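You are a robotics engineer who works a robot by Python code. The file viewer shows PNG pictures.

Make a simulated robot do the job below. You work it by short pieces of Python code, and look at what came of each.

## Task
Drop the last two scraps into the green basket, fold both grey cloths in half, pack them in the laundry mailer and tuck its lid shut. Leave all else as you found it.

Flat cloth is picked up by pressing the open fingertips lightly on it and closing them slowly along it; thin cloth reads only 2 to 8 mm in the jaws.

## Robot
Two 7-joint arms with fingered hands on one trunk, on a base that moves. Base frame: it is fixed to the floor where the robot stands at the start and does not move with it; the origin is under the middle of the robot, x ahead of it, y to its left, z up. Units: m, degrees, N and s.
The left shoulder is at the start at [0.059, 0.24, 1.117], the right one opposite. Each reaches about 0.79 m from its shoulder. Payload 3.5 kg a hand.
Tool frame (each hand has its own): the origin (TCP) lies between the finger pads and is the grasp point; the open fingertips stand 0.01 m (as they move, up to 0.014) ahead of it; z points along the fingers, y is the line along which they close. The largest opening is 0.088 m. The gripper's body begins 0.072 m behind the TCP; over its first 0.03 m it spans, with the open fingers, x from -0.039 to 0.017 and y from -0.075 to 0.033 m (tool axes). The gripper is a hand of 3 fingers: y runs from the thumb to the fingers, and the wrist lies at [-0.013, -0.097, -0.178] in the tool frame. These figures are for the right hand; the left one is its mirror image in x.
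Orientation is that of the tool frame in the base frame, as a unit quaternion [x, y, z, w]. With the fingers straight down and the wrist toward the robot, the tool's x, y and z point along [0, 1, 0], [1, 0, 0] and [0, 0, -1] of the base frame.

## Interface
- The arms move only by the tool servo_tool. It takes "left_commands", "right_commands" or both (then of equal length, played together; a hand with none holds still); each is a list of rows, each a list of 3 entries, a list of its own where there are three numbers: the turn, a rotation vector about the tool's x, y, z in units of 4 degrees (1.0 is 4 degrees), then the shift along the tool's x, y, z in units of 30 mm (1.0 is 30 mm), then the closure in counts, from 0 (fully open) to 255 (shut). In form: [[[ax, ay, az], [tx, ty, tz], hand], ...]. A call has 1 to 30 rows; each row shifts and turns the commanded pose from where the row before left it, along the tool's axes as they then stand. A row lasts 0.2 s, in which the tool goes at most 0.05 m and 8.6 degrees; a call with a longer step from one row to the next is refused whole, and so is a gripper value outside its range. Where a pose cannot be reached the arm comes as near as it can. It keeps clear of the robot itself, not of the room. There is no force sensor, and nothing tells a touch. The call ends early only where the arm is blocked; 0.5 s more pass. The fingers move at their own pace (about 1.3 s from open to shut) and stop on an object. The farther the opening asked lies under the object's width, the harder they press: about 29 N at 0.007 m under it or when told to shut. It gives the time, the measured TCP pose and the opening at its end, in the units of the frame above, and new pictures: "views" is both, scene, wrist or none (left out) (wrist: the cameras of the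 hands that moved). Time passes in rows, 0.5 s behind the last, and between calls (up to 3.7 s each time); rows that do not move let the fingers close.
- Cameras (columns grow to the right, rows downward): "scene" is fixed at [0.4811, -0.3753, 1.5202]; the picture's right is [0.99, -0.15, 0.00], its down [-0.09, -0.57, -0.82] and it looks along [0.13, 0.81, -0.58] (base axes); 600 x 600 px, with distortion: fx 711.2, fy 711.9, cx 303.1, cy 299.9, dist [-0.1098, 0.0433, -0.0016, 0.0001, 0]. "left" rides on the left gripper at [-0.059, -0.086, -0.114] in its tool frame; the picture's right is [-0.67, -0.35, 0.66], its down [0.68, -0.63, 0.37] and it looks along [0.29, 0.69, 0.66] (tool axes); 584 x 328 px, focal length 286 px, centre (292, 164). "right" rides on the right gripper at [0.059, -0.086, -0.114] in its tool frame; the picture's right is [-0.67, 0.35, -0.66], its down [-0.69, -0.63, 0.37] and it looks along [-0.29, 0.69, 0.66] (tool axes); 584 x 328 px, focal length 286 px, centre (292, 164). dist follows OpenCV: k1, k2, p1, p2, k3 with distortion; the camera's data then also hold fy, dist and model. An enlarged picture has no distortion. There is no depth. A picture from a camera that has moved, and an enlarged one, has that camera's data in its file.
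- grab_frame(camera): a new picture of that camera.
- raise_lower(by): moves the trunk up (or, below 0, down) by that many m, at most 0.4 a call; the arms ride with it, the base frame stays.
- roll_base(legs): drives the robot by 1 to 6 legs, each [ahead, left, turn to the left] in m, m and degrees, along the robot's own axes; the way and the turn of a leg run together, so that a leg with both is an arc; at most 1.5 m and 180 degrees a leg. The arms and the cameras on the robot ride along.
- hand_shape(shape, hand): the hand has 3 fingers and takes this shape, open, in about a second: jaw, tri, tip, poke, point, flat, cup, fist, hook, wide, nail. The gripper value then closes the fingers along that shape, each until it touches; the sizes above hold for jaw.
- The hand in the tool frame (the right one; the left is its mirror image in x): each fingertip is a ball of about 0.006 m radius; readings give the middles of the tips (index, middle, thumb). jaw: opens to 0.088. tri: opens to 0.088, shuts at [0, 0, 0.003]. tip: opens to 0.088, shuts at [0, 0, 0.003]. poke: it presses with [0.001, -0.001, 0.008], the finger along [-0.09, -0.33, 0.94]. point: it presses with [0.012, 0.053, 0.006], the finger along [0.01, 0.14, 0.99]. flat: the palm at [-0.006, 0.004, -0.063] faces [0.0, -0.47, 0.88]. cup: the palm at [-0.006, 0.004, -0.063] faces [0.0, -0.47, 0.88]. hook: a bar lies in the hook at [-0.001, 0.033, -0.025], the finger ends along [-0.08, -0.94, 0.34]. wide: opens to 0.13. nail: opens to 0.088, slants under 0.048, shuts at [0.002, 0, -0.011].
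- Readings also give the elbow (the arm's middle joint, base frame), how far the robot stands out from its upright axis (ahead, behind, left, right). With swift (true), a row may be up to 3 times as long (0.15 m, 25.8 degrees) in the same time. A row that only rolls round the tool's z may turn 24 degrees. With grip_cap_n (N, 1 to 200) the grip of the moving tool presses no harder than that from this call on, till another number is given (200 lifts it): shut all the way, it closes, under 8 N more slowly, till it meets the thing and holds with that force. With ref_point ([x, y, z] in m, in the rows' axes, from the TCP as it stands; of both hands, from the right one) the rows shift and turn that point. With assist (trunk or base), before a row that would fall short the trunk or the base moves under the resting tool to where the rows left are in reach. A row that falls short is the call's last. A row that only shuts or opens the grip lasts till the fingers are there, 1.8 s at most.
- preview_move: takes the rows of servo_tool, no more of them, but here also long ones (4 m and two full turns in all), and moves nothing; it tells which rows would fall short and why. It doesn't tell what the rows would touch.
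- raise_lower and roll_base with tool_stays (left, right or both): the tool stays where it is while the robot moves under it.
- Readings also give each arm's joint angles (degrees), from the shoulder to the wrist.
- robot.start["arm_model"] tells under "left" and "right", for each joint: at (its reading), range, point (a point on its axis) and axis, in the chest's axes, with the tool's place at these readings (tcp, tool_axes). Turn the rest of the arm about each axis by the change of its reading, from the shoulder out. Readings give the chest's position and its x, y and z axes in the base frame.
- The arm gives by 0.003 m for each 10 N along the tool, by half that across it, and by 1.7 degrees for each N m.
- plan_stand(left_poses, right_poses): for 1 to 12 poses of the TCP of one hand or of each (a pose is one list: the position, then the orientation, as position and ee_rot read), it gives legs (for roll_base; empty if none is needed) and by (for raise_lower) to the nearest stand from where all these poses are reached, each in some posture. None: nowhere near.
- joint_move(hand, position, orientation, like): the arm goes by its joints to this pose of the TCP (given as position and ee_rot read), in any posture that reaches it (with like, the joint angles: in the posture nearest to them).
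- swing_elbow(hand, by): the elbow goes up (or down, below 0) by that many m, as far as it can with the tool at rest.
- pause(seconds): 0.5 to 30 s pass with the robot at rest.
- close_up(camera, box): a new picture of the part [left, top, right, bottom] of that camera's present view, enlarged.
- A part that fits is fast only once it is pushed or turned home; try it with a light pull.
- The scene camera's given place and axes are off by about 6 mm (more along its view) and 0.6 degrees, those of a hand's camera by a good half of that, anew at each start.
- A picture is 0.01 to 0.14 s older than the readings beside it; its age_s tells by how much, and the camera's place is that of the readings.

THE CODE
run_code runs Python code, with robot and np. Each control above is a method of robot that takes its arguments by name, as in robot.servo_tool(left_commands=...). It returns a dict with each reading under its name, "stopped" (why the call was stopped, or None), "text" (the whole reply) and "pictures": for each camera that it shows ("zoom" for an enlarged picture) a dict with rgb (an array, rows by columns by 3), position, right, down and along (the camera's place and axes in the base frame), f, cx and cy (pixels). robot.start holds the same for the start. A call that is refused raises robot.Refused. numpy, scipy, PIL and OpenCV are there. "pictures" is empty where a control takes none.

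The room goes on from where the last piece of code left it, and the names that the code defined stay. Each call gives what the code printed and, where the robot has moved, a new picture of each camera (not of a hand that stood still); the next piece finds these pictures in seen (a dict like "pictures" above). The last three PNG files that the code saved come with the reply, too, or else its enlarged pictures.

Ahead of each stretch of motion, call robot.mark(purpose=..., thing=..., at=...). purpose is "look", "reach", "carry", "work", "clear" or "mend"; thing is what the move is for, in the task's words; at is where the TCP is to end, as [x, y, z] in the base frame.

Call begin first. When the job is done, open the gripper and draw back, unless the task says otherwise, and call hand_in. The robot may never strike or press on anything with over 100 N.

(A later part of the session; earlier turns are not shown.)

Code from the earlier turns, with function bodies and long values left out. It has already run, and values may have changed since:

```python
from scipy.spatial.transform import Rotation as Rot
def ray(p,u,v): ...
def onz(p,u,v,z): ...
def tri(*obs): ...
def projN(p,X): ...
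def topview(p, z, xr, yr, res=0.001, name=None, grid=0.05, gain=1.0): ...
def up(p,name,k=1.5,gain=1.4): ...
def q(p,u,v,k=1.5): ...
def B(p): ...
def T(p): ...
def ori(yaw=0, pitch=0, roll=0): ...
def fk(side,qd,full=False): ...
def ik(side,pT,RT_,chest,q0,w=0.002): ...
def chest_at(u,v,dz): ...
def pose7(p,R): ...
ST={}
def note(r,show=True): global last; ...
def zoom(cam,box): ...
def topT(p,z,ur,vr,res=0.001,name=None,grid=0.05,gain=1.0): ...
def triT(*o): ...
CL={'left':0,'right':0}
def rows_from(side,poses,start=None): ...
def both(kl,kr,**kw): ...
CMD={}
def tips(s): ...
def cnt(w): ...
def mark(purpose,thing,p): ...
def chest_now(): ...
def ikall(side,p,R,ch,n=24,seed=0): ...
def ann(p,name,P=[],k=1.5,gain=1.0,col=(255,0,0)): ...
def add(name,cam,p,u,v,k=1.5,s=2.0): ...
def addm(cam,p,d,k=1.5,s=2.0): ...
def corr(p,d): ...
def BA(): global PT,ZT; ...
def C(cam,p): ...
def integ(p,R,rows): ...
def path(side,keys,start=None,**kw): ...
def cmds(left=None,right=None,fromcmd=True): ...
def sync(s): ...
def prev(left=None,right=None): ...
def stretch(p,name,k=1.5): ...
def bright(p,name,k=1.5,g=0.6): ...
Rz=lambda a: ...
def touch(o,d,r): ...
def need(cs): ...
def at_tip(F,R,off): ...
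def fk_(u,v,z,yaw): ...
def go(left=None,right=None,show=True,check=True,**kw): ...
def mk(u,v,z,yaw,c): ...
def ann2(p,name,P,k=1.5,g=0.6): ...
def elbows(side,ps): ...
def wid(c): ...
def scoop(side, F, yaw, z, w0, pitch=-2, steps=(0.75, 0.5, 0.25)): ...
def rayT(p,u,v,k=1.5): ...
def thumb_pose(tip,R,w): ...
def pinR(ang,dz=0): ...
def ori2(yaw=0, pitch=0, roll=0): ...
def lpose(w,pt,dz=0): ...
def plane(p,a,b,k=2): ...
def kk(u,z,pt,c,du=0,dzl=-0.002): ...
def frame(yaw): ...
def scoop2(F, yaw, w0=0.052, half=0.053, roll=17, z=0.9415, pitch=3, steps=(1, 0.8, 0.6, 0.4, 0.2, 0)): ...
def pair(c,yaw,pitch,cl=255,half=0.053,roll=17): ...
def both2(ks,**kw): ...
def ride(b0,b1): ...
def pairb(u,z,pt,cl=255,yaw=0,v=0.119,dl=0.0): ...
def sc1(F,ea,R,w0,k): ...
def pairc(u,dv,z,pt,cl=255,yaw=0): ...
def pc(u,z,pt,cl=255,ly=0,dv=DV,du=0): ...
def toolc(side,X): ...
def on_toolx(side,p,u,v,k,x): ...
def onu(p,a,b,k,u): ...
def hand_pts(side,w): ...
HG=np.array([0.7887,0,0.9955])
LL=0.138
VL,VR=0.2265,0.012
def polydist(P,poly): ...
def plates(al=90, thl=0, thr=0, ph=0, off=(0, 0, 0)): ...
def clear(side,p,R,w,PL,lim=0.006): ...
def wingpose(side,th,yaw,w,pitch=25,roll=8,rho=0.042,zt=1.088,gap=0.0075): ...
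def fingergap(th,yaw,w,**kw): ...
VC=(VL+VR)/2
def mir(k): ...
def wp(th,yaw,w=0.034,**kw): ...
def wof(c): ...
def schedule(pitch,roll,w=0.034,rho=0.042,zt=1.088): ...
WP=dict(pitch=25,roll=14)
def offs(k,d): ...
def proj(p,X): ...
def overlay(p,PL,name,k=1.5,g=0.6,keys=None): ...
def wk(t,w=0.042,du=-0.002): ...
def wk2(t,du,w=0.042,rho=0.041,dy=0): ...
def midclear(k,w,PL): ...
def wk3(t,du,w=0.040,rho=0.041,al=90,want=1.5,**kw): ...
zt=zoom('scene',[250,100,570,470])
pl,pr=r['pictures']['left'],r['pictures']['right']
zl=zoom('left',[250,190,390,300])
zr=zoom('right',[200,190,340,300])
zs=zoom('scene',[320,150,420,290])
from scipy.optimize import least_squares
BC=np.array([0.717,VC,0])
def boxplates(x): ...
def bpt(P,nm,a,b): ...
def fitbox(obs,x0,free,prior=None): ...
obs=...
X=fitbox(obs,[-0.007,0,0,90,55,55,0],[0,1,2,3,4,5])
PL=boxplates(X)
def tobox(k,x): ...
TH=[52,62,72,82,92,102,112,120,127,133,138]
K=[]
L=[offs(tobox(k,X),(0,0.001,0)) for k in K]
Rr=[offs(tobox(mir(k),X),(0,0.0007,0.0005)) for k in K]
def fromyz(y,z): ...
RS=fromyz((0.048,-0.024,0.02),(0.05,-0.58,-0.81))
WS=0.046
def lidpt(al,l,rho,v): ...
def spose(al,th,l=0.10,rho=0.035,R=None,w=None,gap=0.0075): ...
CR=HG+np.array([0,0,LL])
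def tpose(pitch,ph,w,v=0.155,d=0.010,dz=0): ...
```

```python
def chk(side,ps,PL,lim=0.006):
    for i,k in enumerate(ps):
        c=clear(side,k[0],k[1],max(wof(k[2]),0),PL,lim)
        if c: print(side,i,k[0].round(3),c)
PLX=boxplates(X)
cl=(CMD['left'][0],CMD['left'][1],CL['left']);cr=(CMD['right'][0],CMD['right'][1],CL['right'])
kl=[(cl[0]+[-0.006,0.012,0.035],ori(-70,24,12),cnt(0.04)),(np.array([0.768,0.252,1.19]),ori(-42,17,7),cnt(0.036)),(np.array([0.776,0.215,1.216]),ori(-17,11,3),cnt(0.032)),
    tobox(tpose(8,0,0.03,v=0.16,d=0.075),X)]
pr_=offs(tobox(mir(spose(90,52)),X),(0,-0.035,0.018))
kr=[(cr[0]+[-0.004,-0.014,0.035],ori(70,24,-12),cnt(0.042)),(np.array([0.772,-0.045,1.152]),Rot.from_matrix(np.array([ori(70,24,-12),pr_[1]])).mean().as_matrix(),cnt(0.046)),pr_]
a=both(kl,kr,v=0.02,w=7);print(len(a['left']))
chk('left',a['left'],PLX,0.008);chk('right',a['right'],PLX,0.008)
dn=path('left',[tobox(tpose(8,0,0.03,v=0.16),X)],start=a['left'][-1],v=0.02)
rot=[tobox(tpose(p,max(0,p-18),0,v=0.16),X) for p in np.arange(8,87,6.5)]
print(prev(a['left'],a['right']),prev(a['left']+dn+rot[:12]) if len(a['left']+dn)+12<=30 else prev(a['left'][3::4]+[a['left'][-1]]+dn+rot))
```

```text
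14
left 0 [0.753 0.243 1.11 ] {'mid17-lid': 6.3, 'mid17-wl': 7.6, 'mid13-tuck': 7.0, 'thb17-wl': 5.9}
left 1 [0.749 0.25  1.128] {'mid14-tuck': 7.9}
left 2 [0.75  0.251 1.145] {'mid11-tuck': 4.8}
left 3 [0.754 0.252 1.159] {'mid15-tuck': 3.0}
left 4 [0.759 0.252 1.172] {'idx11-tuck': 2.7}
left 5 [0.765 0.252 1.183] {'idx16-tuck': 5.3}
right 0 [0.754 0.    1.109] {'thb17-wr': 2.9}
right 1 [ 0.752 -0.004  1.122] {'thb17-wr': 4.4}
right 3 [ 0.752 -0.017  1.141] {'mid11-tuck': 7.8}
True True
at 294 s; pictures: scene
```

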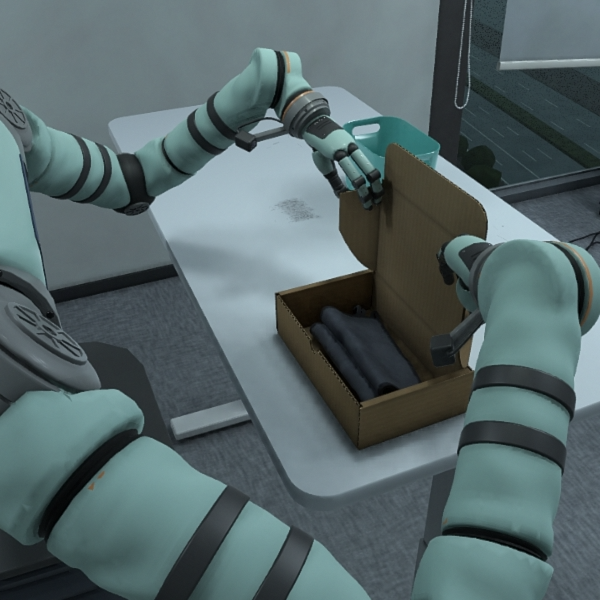

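```python
kl=[(cl[0]+[-0.006,0.016,0.035],ori(-70,24,12),cnt(0.04)),(np.array([0.766,0.262,1.195]),ori(-42,17,7),cnt(0.036)),(np.array([0.776,0.215,1.218]),ori(-17,11,3),cnt(0.032)),
    tobox(tpose(8,0,0.03,v=0.165,d=0.07),X),tobox(tpose(8,0,0.03,v=0.16,d=0.011),X)]
a=both(kl,kr,v=0.02,w=7);print(len(a['left']))
chk('left',a['left'],PLX,0.006);chk('right',a['right'],PLX,0.006)
mark('reach','mailer lid tuck',kl[-1][0])
r=go(**a,views='both')
zt=zoom('scene',[250,60,570,470]);overlay(zt,PLX,'a.png',keys=['lid','wl','wr','tuck','front'])
for s in ('left','right'):
    overlay(r['pictures'][s],PLX,s+'.png',1.8,keys=['lid','wl','wr','tuck'])
```

```text
17
right 0 [0.754 0.001 1.107] {'thb17-wr': 2.8}
right 1 [ 0.753 -0.002  1.118] {'thb17-wr': 3.9}
left p [0.7804 0.1602 1.1473] ypr [0.9 8.1 0.2] w 0.0316 err [ 0.3 -1.5 -0.2] 0.3 q [85.1, 40.5, -56.4, 110.8, 90.8, -122.8, 121.7] el [0.62 0.45 1.24] 
   tips [[0.8014, 0.1558, 1.1471], [0.8012, 0.1694, 1.1476], [0.7594, 0.1599, 1.1428]]
right p [ 0.7871 -0.0386  1.1273] ypr [39.1 23.2 27.7] w 0.0447 err [ 1.6 -0.8  0.9] 0.2 q [45.7, 63.9, -27.7, 108.1, 105.8, -52.2, 30.6] el [ 0.48 -0.36  1.15] 
   tips [[0.8078, -0.0215, 1.137], [0.816, -0.0315, 1.1299], [0.763, -0.0501, 1.1146]]
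at 298 s; pictures: scene, right, left, a.png, left.png, right.png
```

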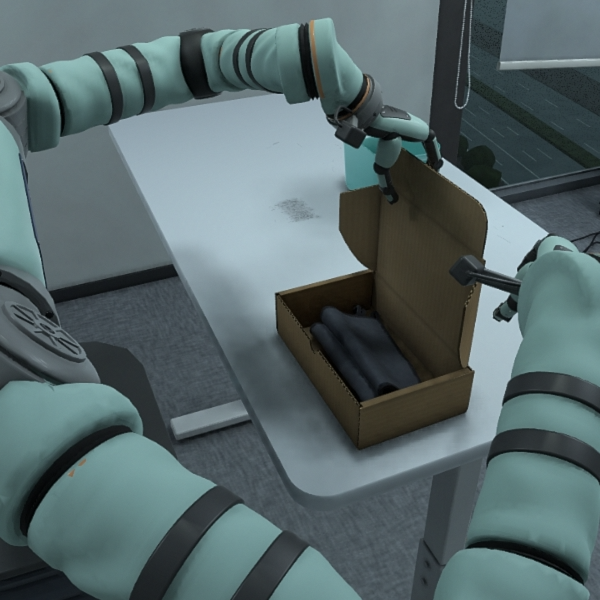

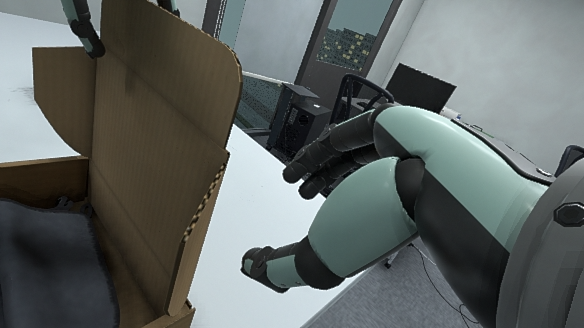

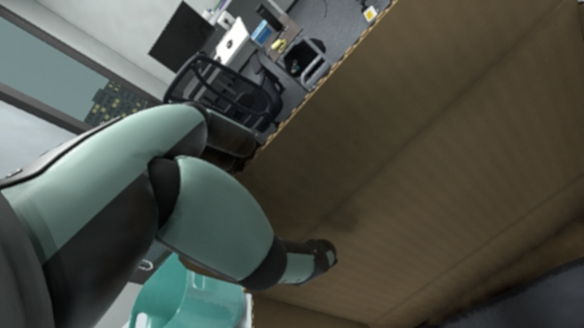

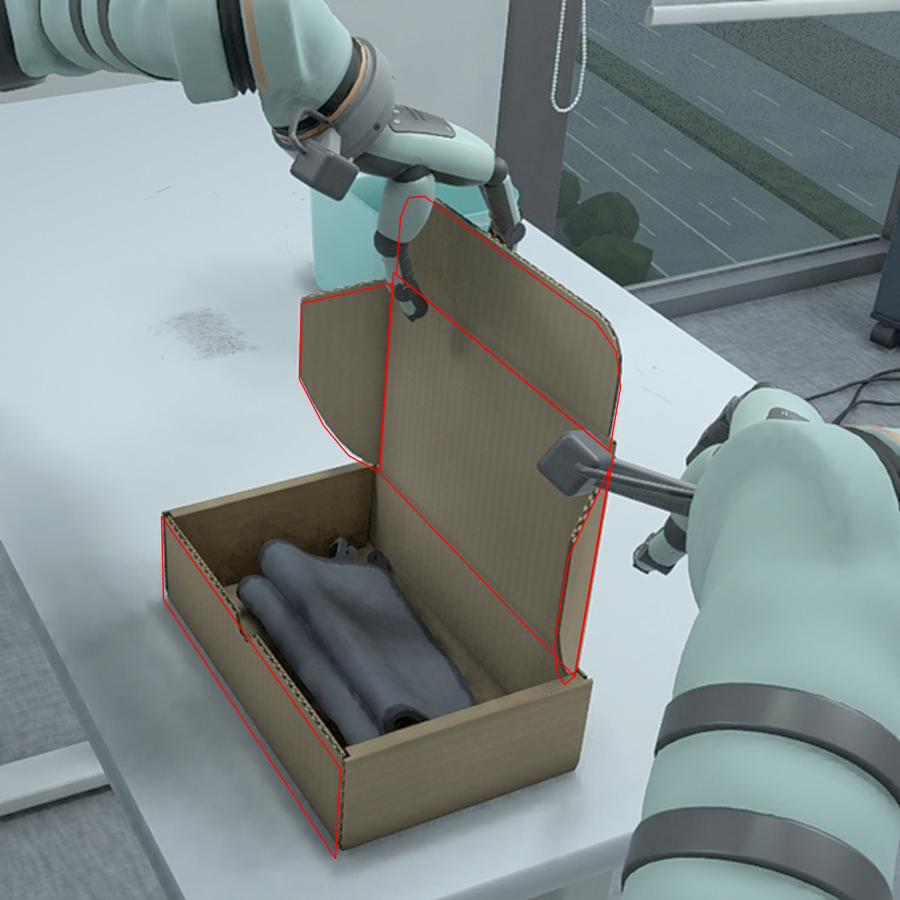

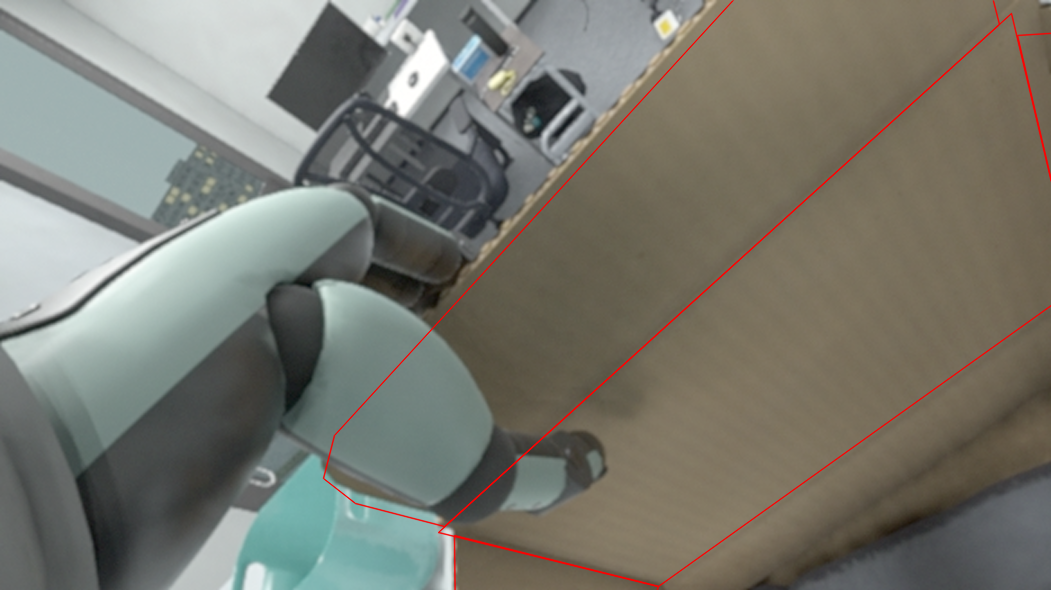

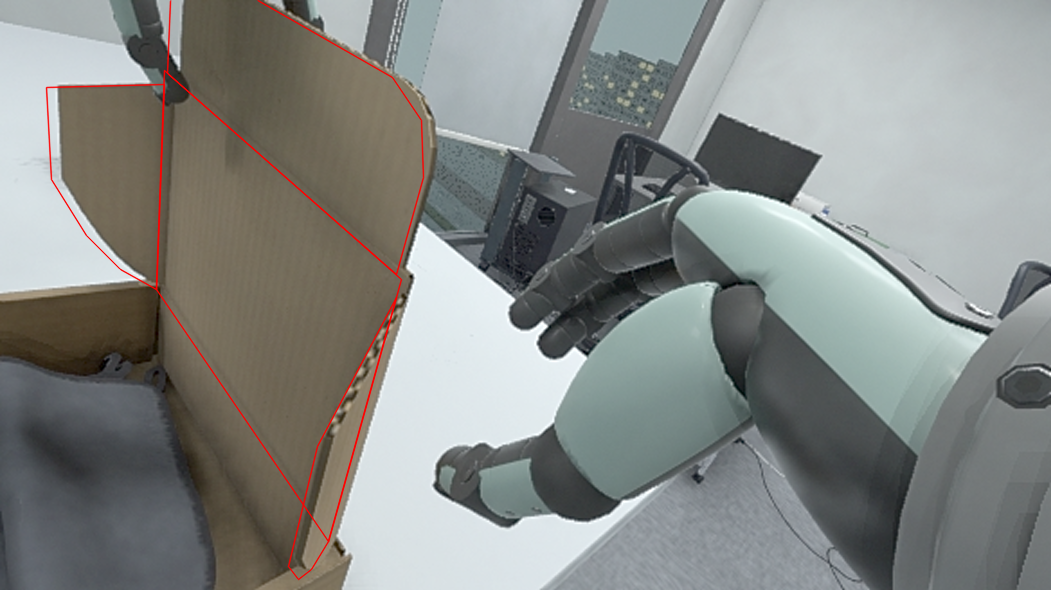

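```python
mark('work','mailer lid tuck',tobox(tpose(86,70,0,v=0.16),X)[0])
P=list(np.arange(8,87,6.5))
rot=[tobox(tpose(p,max(0,p-14),0,v=0.16,d=0.011,dz=-0.001*min(i,1)),X) for i,p in enumerate(P)]
r=go(left=rot[:7],views='both',grip_cap_n=22)
zt=zoom('scene',[250,60,570,470]);PL=boxplates(np.r_[X[:6],33]);overlay(zt,PL,'a.png',keys=['lid','wl','wr','tuck','front'])
pr=robot.grab_frame(camera='right')['pictures']['right'];overlay(pr,PL,'right.png',1.8,keys=['lid','wl','wr','tuck'])
```

```text
left p [0.7716 0.1612 1.1438] ypr [ 1.  46.6  0. ] w 0.0 err [-0.6 -0.3  0. ] 0.5 q [76.6, 39.8, -71.2, 128.2, 44.4, -131.0, 137.0] el [0.61 0.46 1.19] 
   tips [[0.7748, 0.1561, 1.1423], [0.7747, 0.1702, 1.1433], [0.7676, 0.1618, 1.1362]]
at 301 s; pictures: scene, left, a.png, right.png
```

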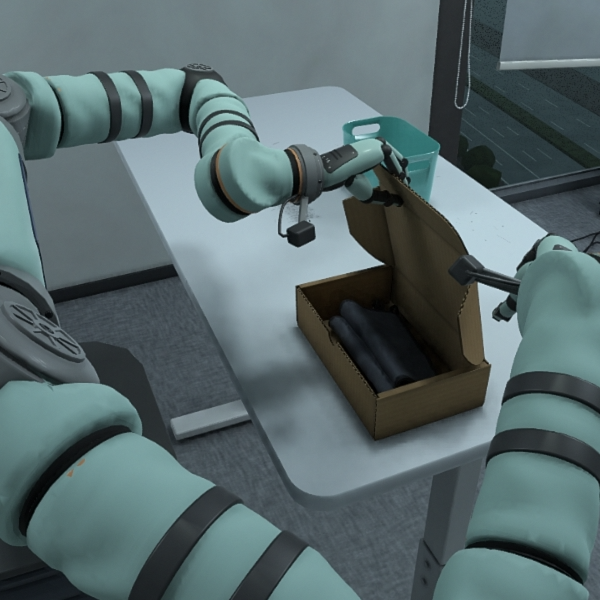

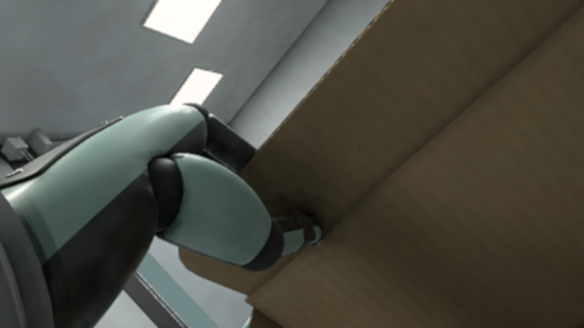

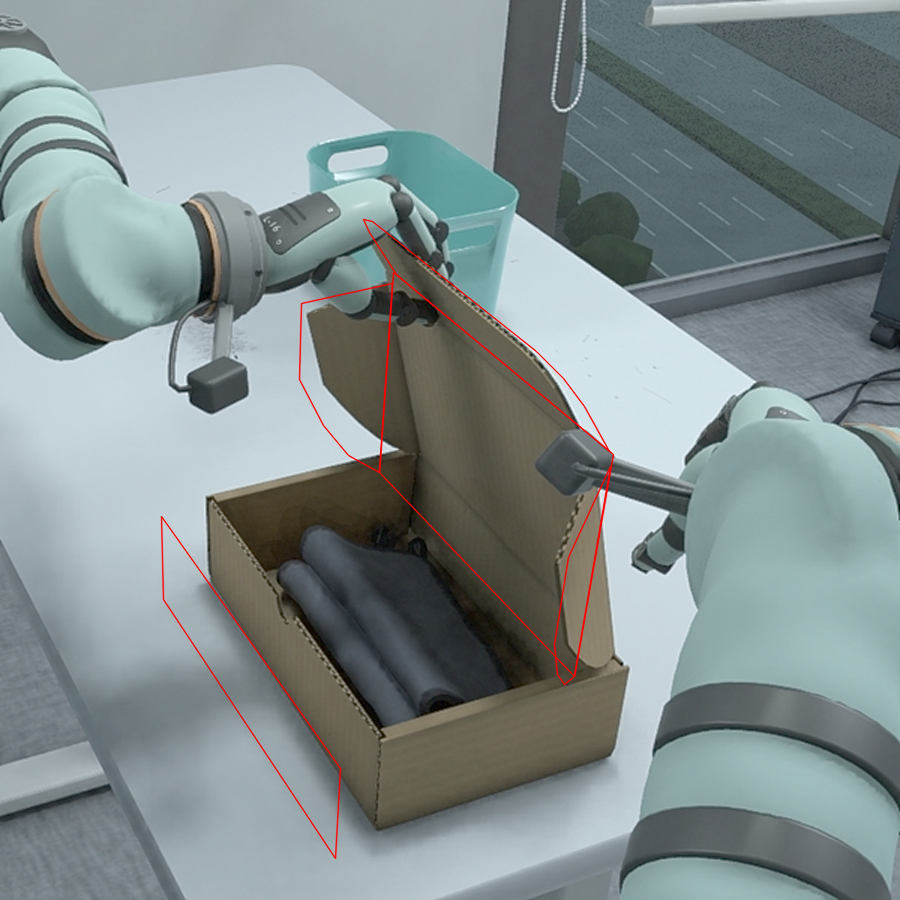

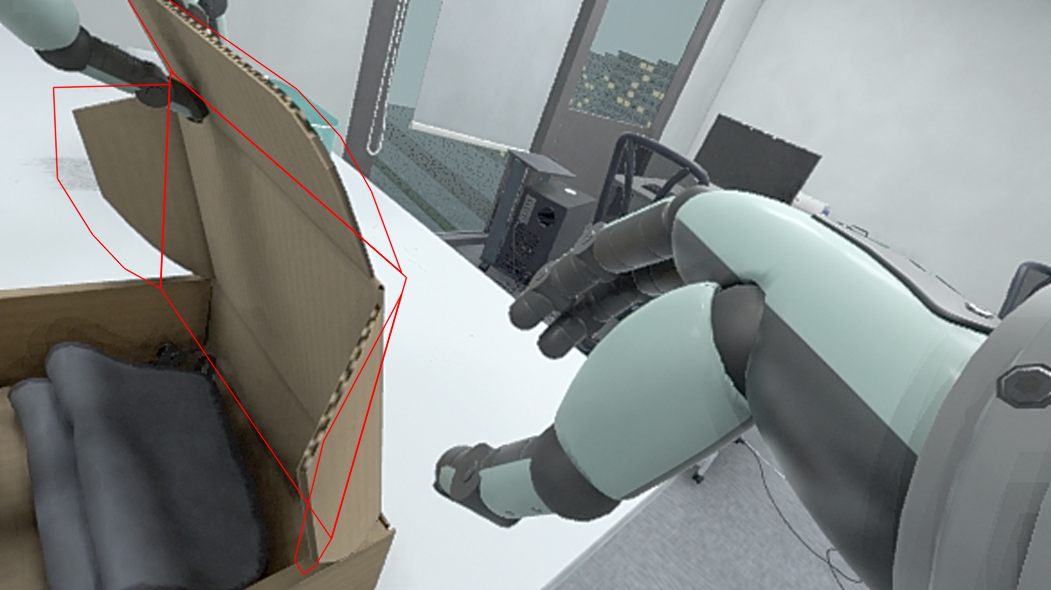

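```python
obs=[(zt,207,497,1.5,'front',0.24,0.065),(zt,381,738,1.5,'front',0.003,0.065),(zt,378,829,1.5,'front',0.003,0),(zt,417,455,1.5,'lid',VL,0),
(zt,308,312,1.5,'wl',0.053,0.1115),(zt,323,388,1.5,'wl',0.053,0.06),(zt,558,562,1.5,'wr',0.053,0.1115),(zt,567,641,1.5,'wr',0.053,0.06),(zt,625,665,1.5,'sr2',0.143,0.065),
(pr,73,110,1.8,'wl',0.053,0.1115),(pr,104,198,1.8,'wl',0.053,0.06),(pr,213,279,1.8,'lid',VL,0),(pr,380,288,1.8,'lid',VR,LL),(pr,301,473,1.8,'wr',0.053,0.1115),(pr,313,561,1.8,'wr',0.053,0.06),(pr,335,172,1.8,'tuck',0.015,0.035)]
X1=fitbox(obs,[0.025,0,1,77,52,53,16],[0,1,2,3,4,5,6])
PL=boxplates(X1);overlay(zt,PL,'a.png',keys=['lid','wl','wr','tuck','front','sr2']);overlay(pr,PL,'right.png',1.8,keys=['lid','wl','wr','tuck'])
print(bpt(PL,'lid',0.16,0),bpt(PL,'lid',0.16,LL),ST['left']['tips'])
```

```text
x [0.0234, 0.0076, -0.3203, 75.4118, 50.2535, 54.1475, 17.3636] 
res mm [[0.1, -1.4], [1.0, 0.6], [-1.3, 0.8], [2.8, 1.0], [0.1, 2.1], [0.8, -3.1], [-0.9, 5.1], [-0.5, 3.7], [-1.2, 1.8], [-1.0, -0.1], [-1.5, -3.1], [0.4, -0.2], [-0.9, -2.2], [0.5, -4.0], [1.1, -4.9], [1.1, 6.5]]
[0.8123 0.1672 0.9955] [0.7776 0.1674 1.1291] [[-0.0052  0.001   0.0033]
 [ 0.0089  0.0019  0.0027]
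 [ 0.0006 -0.0083  0.0023]]
at 301 s; pictures: a.png, right.png
```

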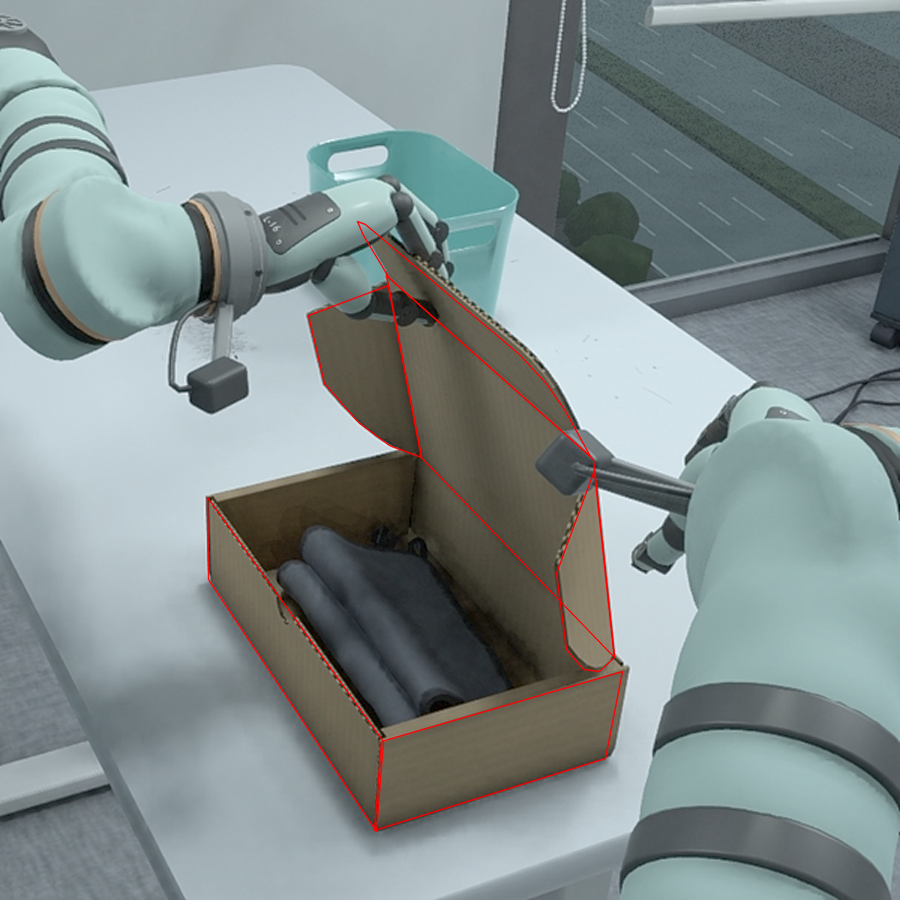

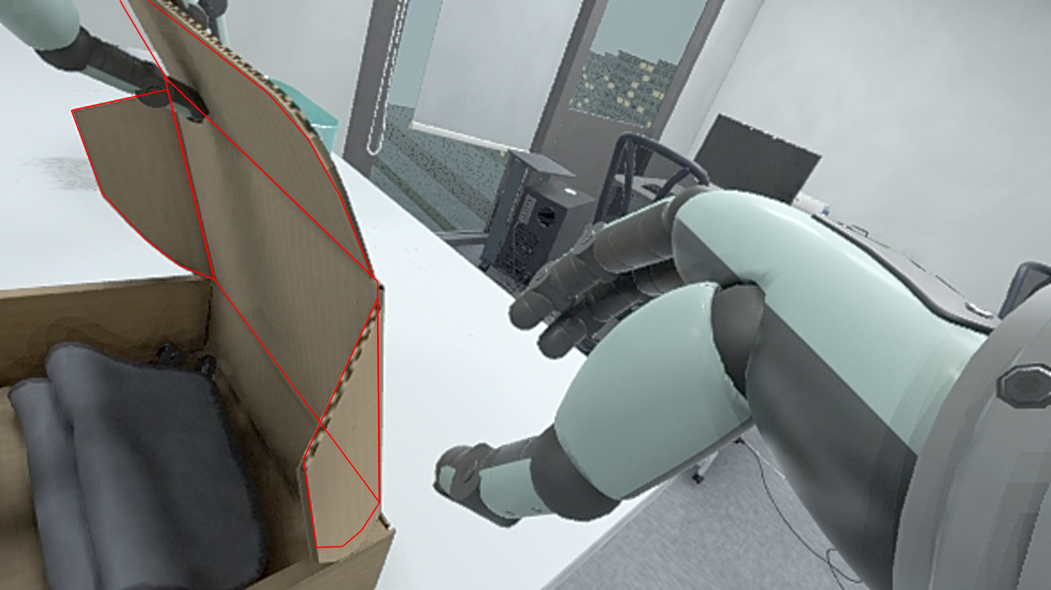

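```python
PL1=boxplates(X1)
RW=ori(90,14,0)
cr=(CMD['right'][0],CMD['right'][1],CL['right'])
gw=np.array([0.700,0.0135,0.984])
kr=[(np.array([0.755,-0.075,1.11]),ori(58,20,17),cnt(0.042)),(np.array([0.705,-0.045,1.06]),ori(80,16,5),cnt(0.038)),(gw+[0,-0.004,0.034],RW,cnt(0.035)),(gw,RW,cnt(0.035))]
ps=path('right',kr,v=0.02,w=7);print(len(ps));chk('right',ps,PL1,0.01)
print(prev(right=ps))
```

```text
14
True
at 301 s; pictures: scene
```

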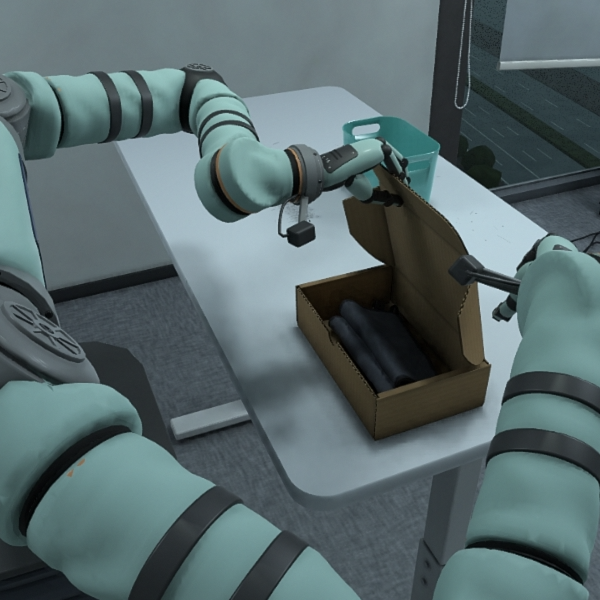

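```python
mark('reach','mailer side wall',gw)
r=go(right=ps,views='both')
zt=zoom('scene',[250,60,570,470]);overlay(zt,PL1,'a.png',keys=['lid','wl','wr','tuck','front','sr2'])
pr=r['pictures']['right'];overlay(pr,PL1,'right.png',1.8)
print(ST['left']['p'])
```

```text
right p [0.6999 0.0143 0.9834] ypr [90.2 14.1  0. ] w 0.0341 err [-0.1  0.8 -0.6] 0.2 q [40.4, 47.0, -32.8, 104.9, 119.4, -80.2, -23.6] el [ 0.5  -0.31  1.07] 
   tips [[0.6946, 0.0372, 0.9858], [0.7097, 0.0376, 0.9847], [0.6998, -0.0085, 0.9759]]
[0.7718 0.1616 1.1438]
at 305 s; pictures: scene, right, a.png, right.png
```

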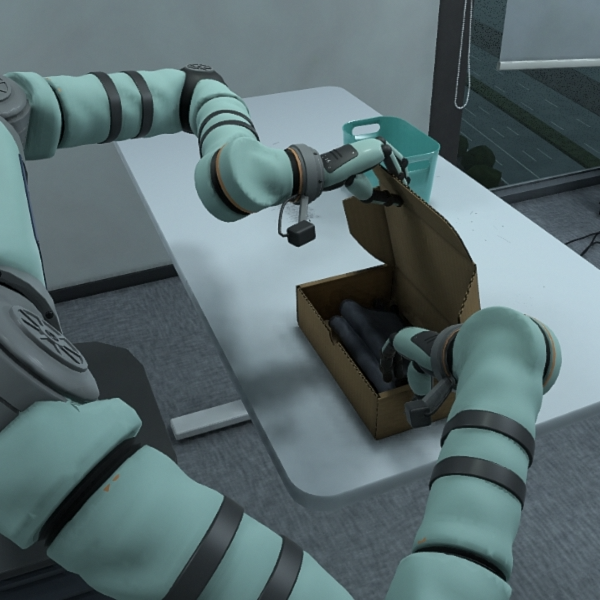

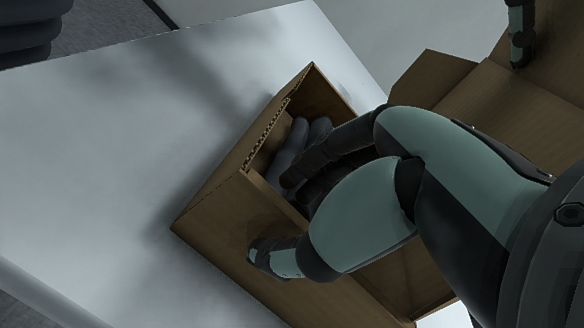

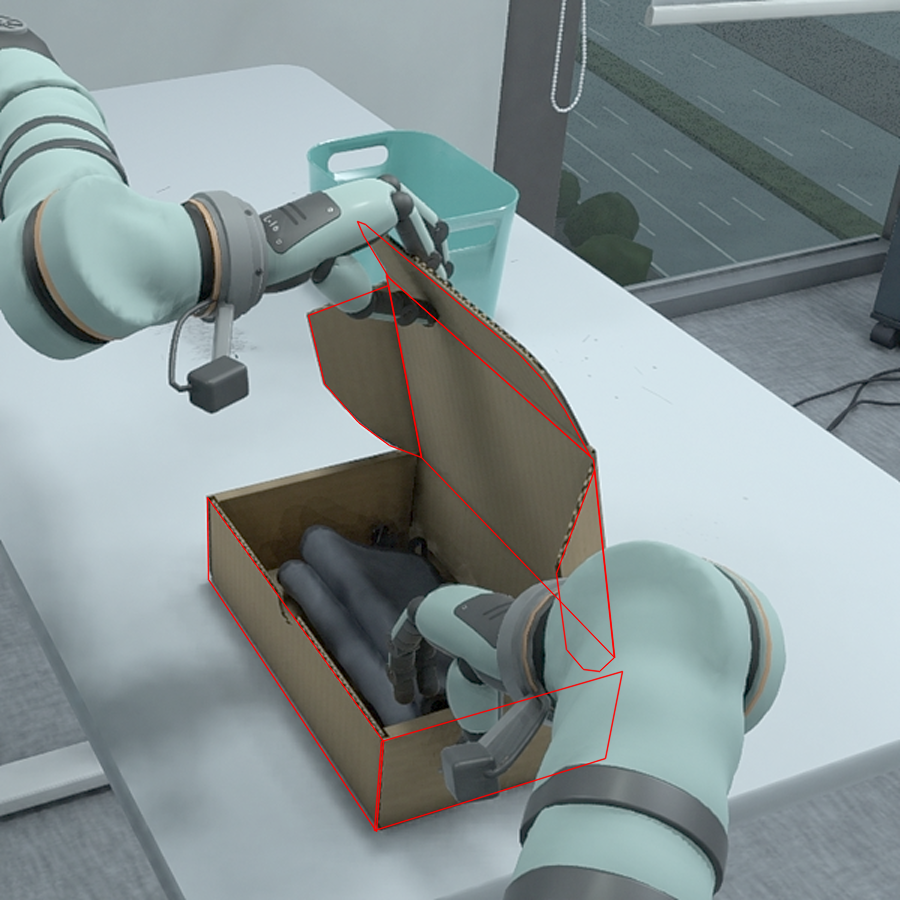

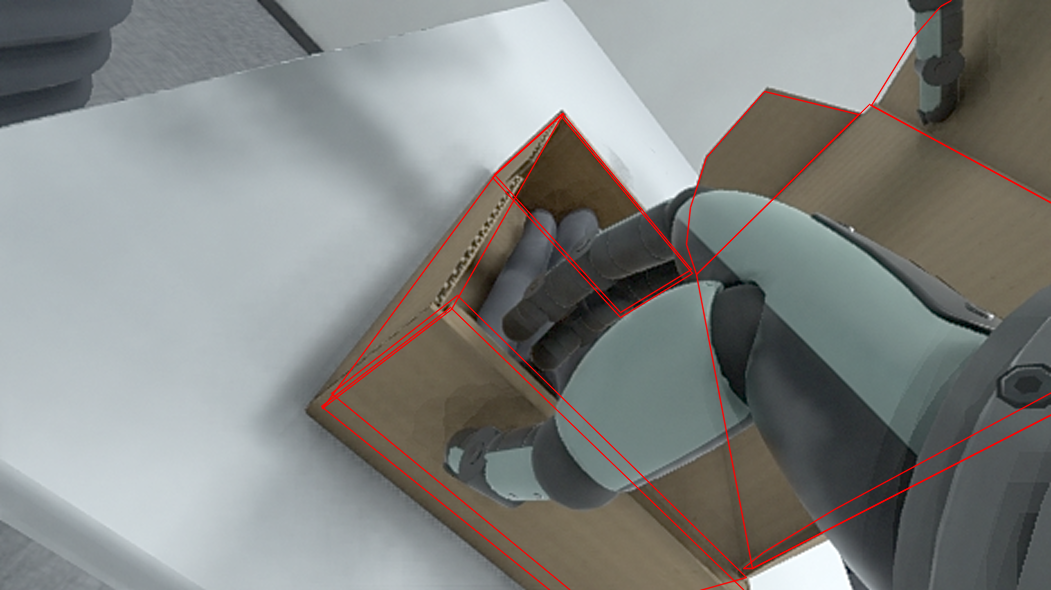

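```python
g1=gw+[0,-0.004,-0.002]
mark('work','mailer lid tuck',[0.782,0.1615,1.138])
r=go(right=[(g1,RW,cnt(0.03)),(g1,RW,255),(g1,RW,255)],grip_cap_n=25)
Lk=[];Rk=[]
n=8
for i in range(1,n+1):
    s=i/n;s2=min(1,i/5.)
    hu=0.8123-0.024*s2;cu=0.7776+(0.7915-0.7776)*s
    cz=0.9955+np.sqrt(LL**2-(hu-cu)**2)-0.001
    p=46.6+(85-46.6)*s;t=np.radians(p-15-3*s)
    R=ori(1,p,0);tip=np.array([cu-0.0122*np.sin(t),0.1615,cz+0.0122*np.cos(t)])
    Lk.append((tip-R@np.array([0,0,0.003]),R,255));Rk.append((g1+[-0.024*s2,0,0],RW,255))
print([k[0].round(4).tolist() for k in Lk],CMD['left'][0],prev(Lk,Rk))
```

```text
right p [0.6998 0.0088 0.9809] ypr [90.2 14.   0. ] w 0.0036 err [-0.2 -0.7 -1.1] 0.2 q [39.8, 47.4, -32.5, 104.7, 119.8, -80.3, -24.3] el [ 0.49 -0.31  1.07] 
   tips [[0.6932, 0.0141, 0.9789], [0.7069, 0.0134, 0.9791], [0.6986, -0.0011, 0.9754]]
[[0.7698, 0.1615, 1.1413], [0.7707, 0.1615, 1.1417], [0.7716, 0.1615, 1.1418], [0.7726, 0.1615, 1.1414], [0.7736, 0.1615, 1.1407], [0.7748, 0.1614, 1.1397], [0.776, 0.1614, 1.1386], [0.7773, 0.1614, 1.1375]] [0.7723 0.1616 1.1438] True
at 307 s; pictures: scene, right
```

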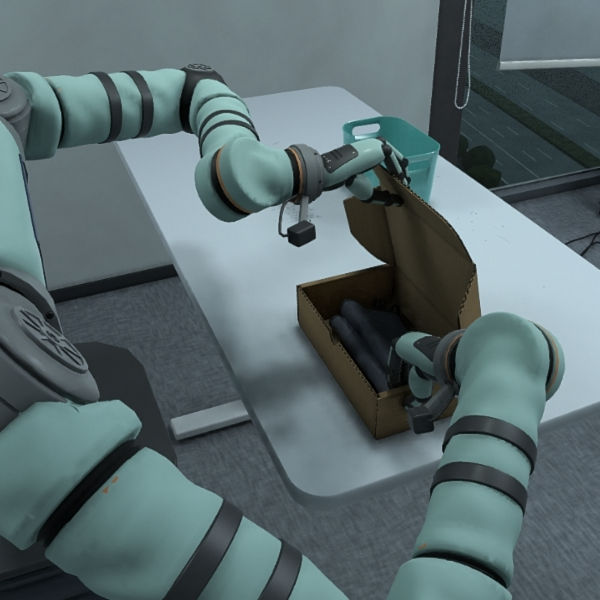

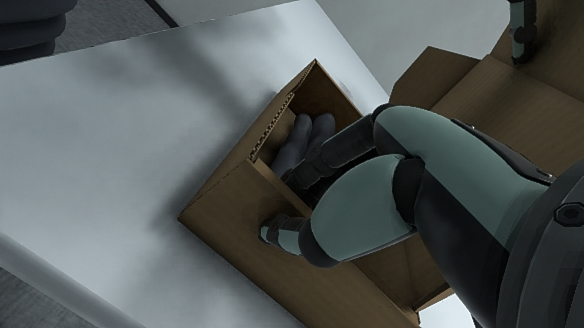

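```python
r=go(Lk,Rk,views='both')
zt=zoom('scene',[250,60,570,470]);PL=boxplates([0,0.002,0,91,52,53,68]);overlay(zt,PL,'a.png',keys=['lid','wl','wr','tuck','front','sr2'])
pr=r['pictures']['right'];overlay(pr,PL,'right.png',1.8)
pl=r['pictures']['left'];overlay(pl,PL,'left.png',1.8,keys=['lid','wl','wr','tuck'])
```

```text
left p [0.775  0.1575 1.1396] ypr [ 0.8 84.9  0. ] w 0.0 err [-2.3 -3.9  2.1] 0.2 q [70.8, 35.2, -90.0, 115.2, -5.8, -133.0, 146.6] el [0.6  0.44 1.14] 
   tips [[0.778, 0.1523, 1.1412], [0.7785, 0.167, 1.1412], [0.7768, 0.1566, 1.1321]]
right p [0.6771 0.0095 0.9831] ypr [90.1 14.1  0. ] w 0.0018 err [1.1 0.  1.1] 0.2 q [37.1, 49.4, -32.1, 110.6, 118.0, -78.4, -22.0] el [ 0.48 -0.32  1.07] 
   tips [[0.6718, 0.0171, 0.9807], [0.6882, 0.0164, 0.9806], [0.6764, 0.0003, 0.9786]]
at 309 s; pictures: scene, right, left, a.png, right.png, left.png
```

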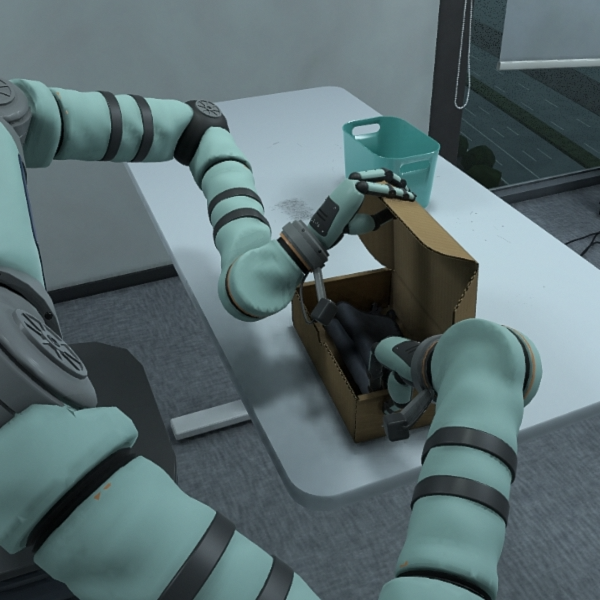

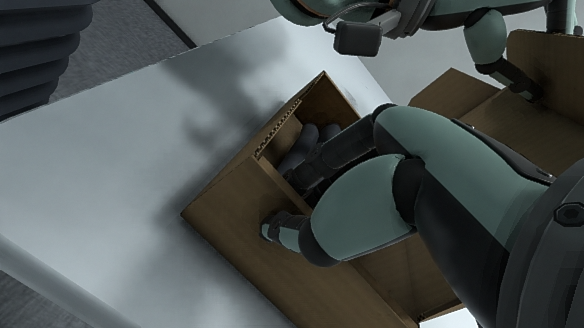

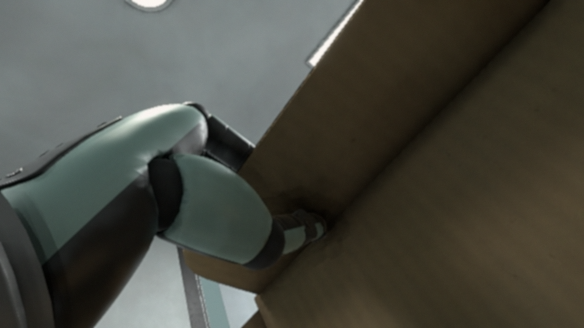

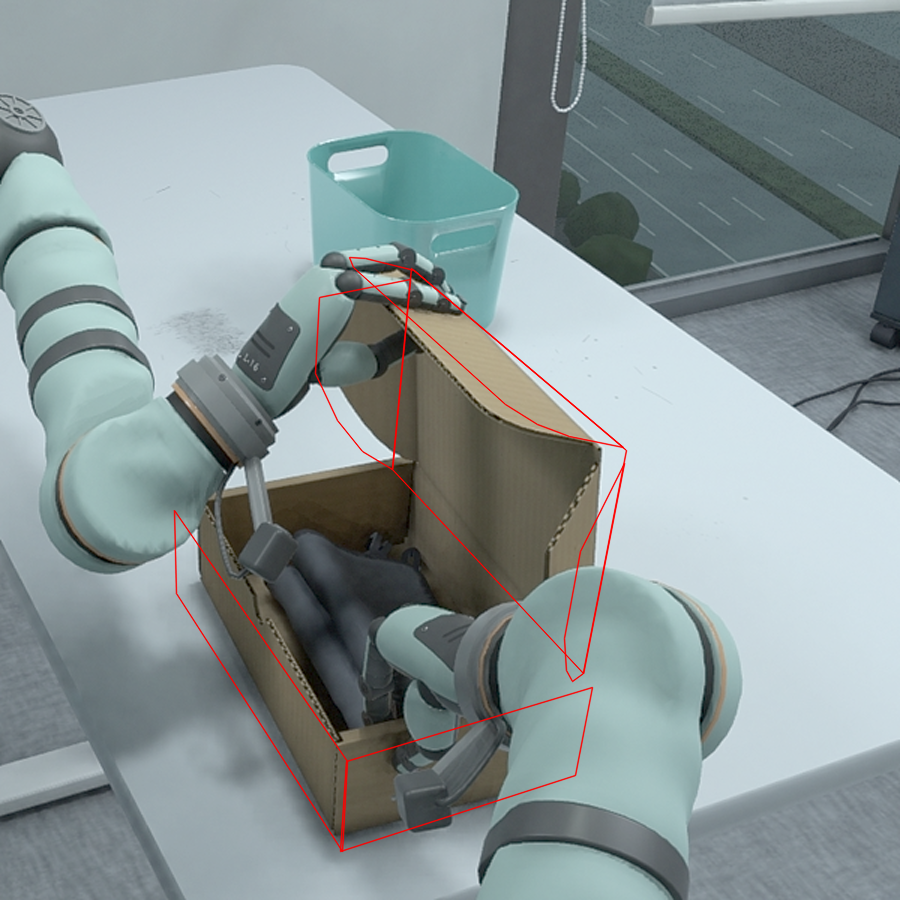

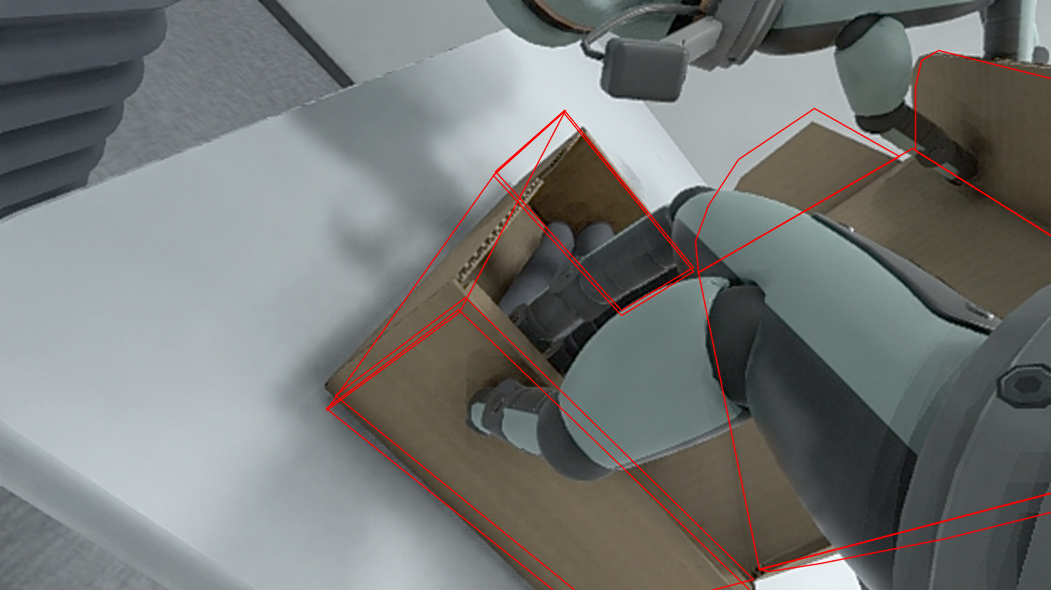

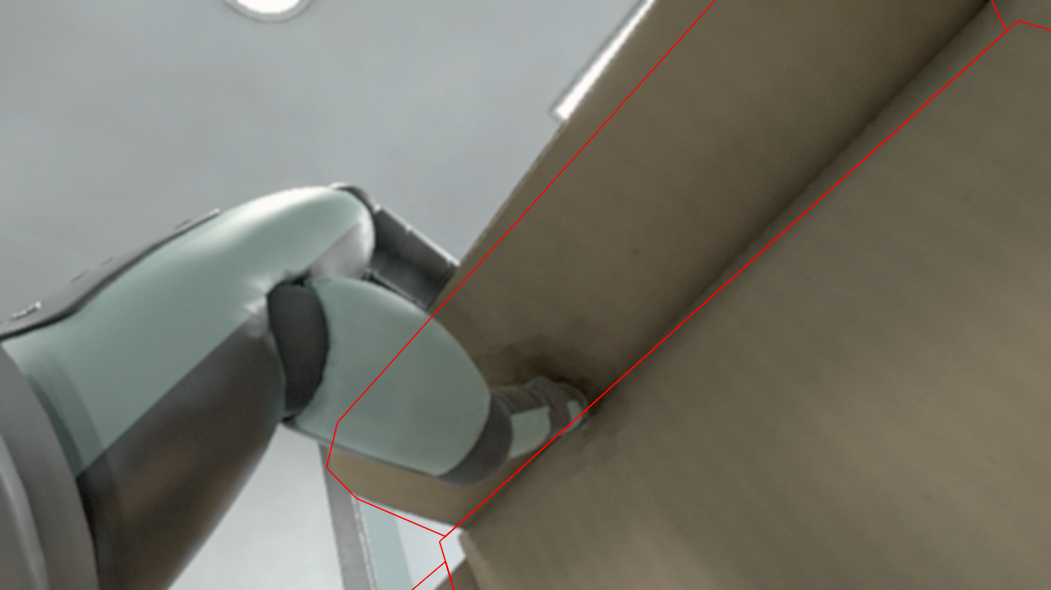

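```python
obs=[(zt,340,743,1.5,'front',0.003,0.065),(zt,335,838,1.5,'front',0.003,0),(zt,413,461,1.5,'lid',VL,0),(zt,200,578,1.5,'front',0.24,0),
(zt,551,551,1.5,'wr',0.053,0.1115),(zt,599,447,1.5,'lid',VR,LL),(zt,470,398,1.5,'tuck',0.04,0.057),
(pr,812,123,1.8,'wl',0.053,0.1115),(pr,742,175,1.8,'wl',0.053,0.06),(pr,583,129,1.8,'front',0.24,0.065),(pr,456,281,1.8,'front',0.003,0.065),(pr,326,386,1.8,'front',0.003,0),(pr,940,52,1.8,'tuck',0.199,0.057)]
X2=fitbox(obs,[0.008,0,-4,85,52,53,60],[0,1,2,3,6])
PL=boxplates(X2);overlay(zt,PL,'a.png',keys=['lid','wl','wr','tuck','front','sr2']);overlay(pr,PL,'right.png',1.8);overlay(pl,PL,'left.png',1.8,keys=['lid','wl','wr','tuck'])
print(bpt(PL,'lid',0.16,0),bpt(PL,'lid',0.16,LL),ST['left']['tips'])
```

```text
x [0.0083, 0.0078, -4.3593, 85.6622, 52.0, 53.0, 60.4742] 
res mm [[-1.7, 0.7], [-2.0, -1.1], [0.9, 1.4], [-2.8, -0.8], [-0.4, 3.8], [1.2, 3.8], [5.3, 0.6], [0.2, -1.0], [-0.0, 0.5], [1.5, -2.3], [4.8, 1.2], [5.6, -0.2], [-0.6, -0.9]]
[0.7998 0.1622 0.9955] [0.7894 0.163  1.1331] [[-0.0053  0.0019  0.0028]
 [ 0.0094  0.0019  0.0035]
 [-0.001  -0.0073  0.0025]]
at 309 s; pictures: a.png, right.png, left.png
```

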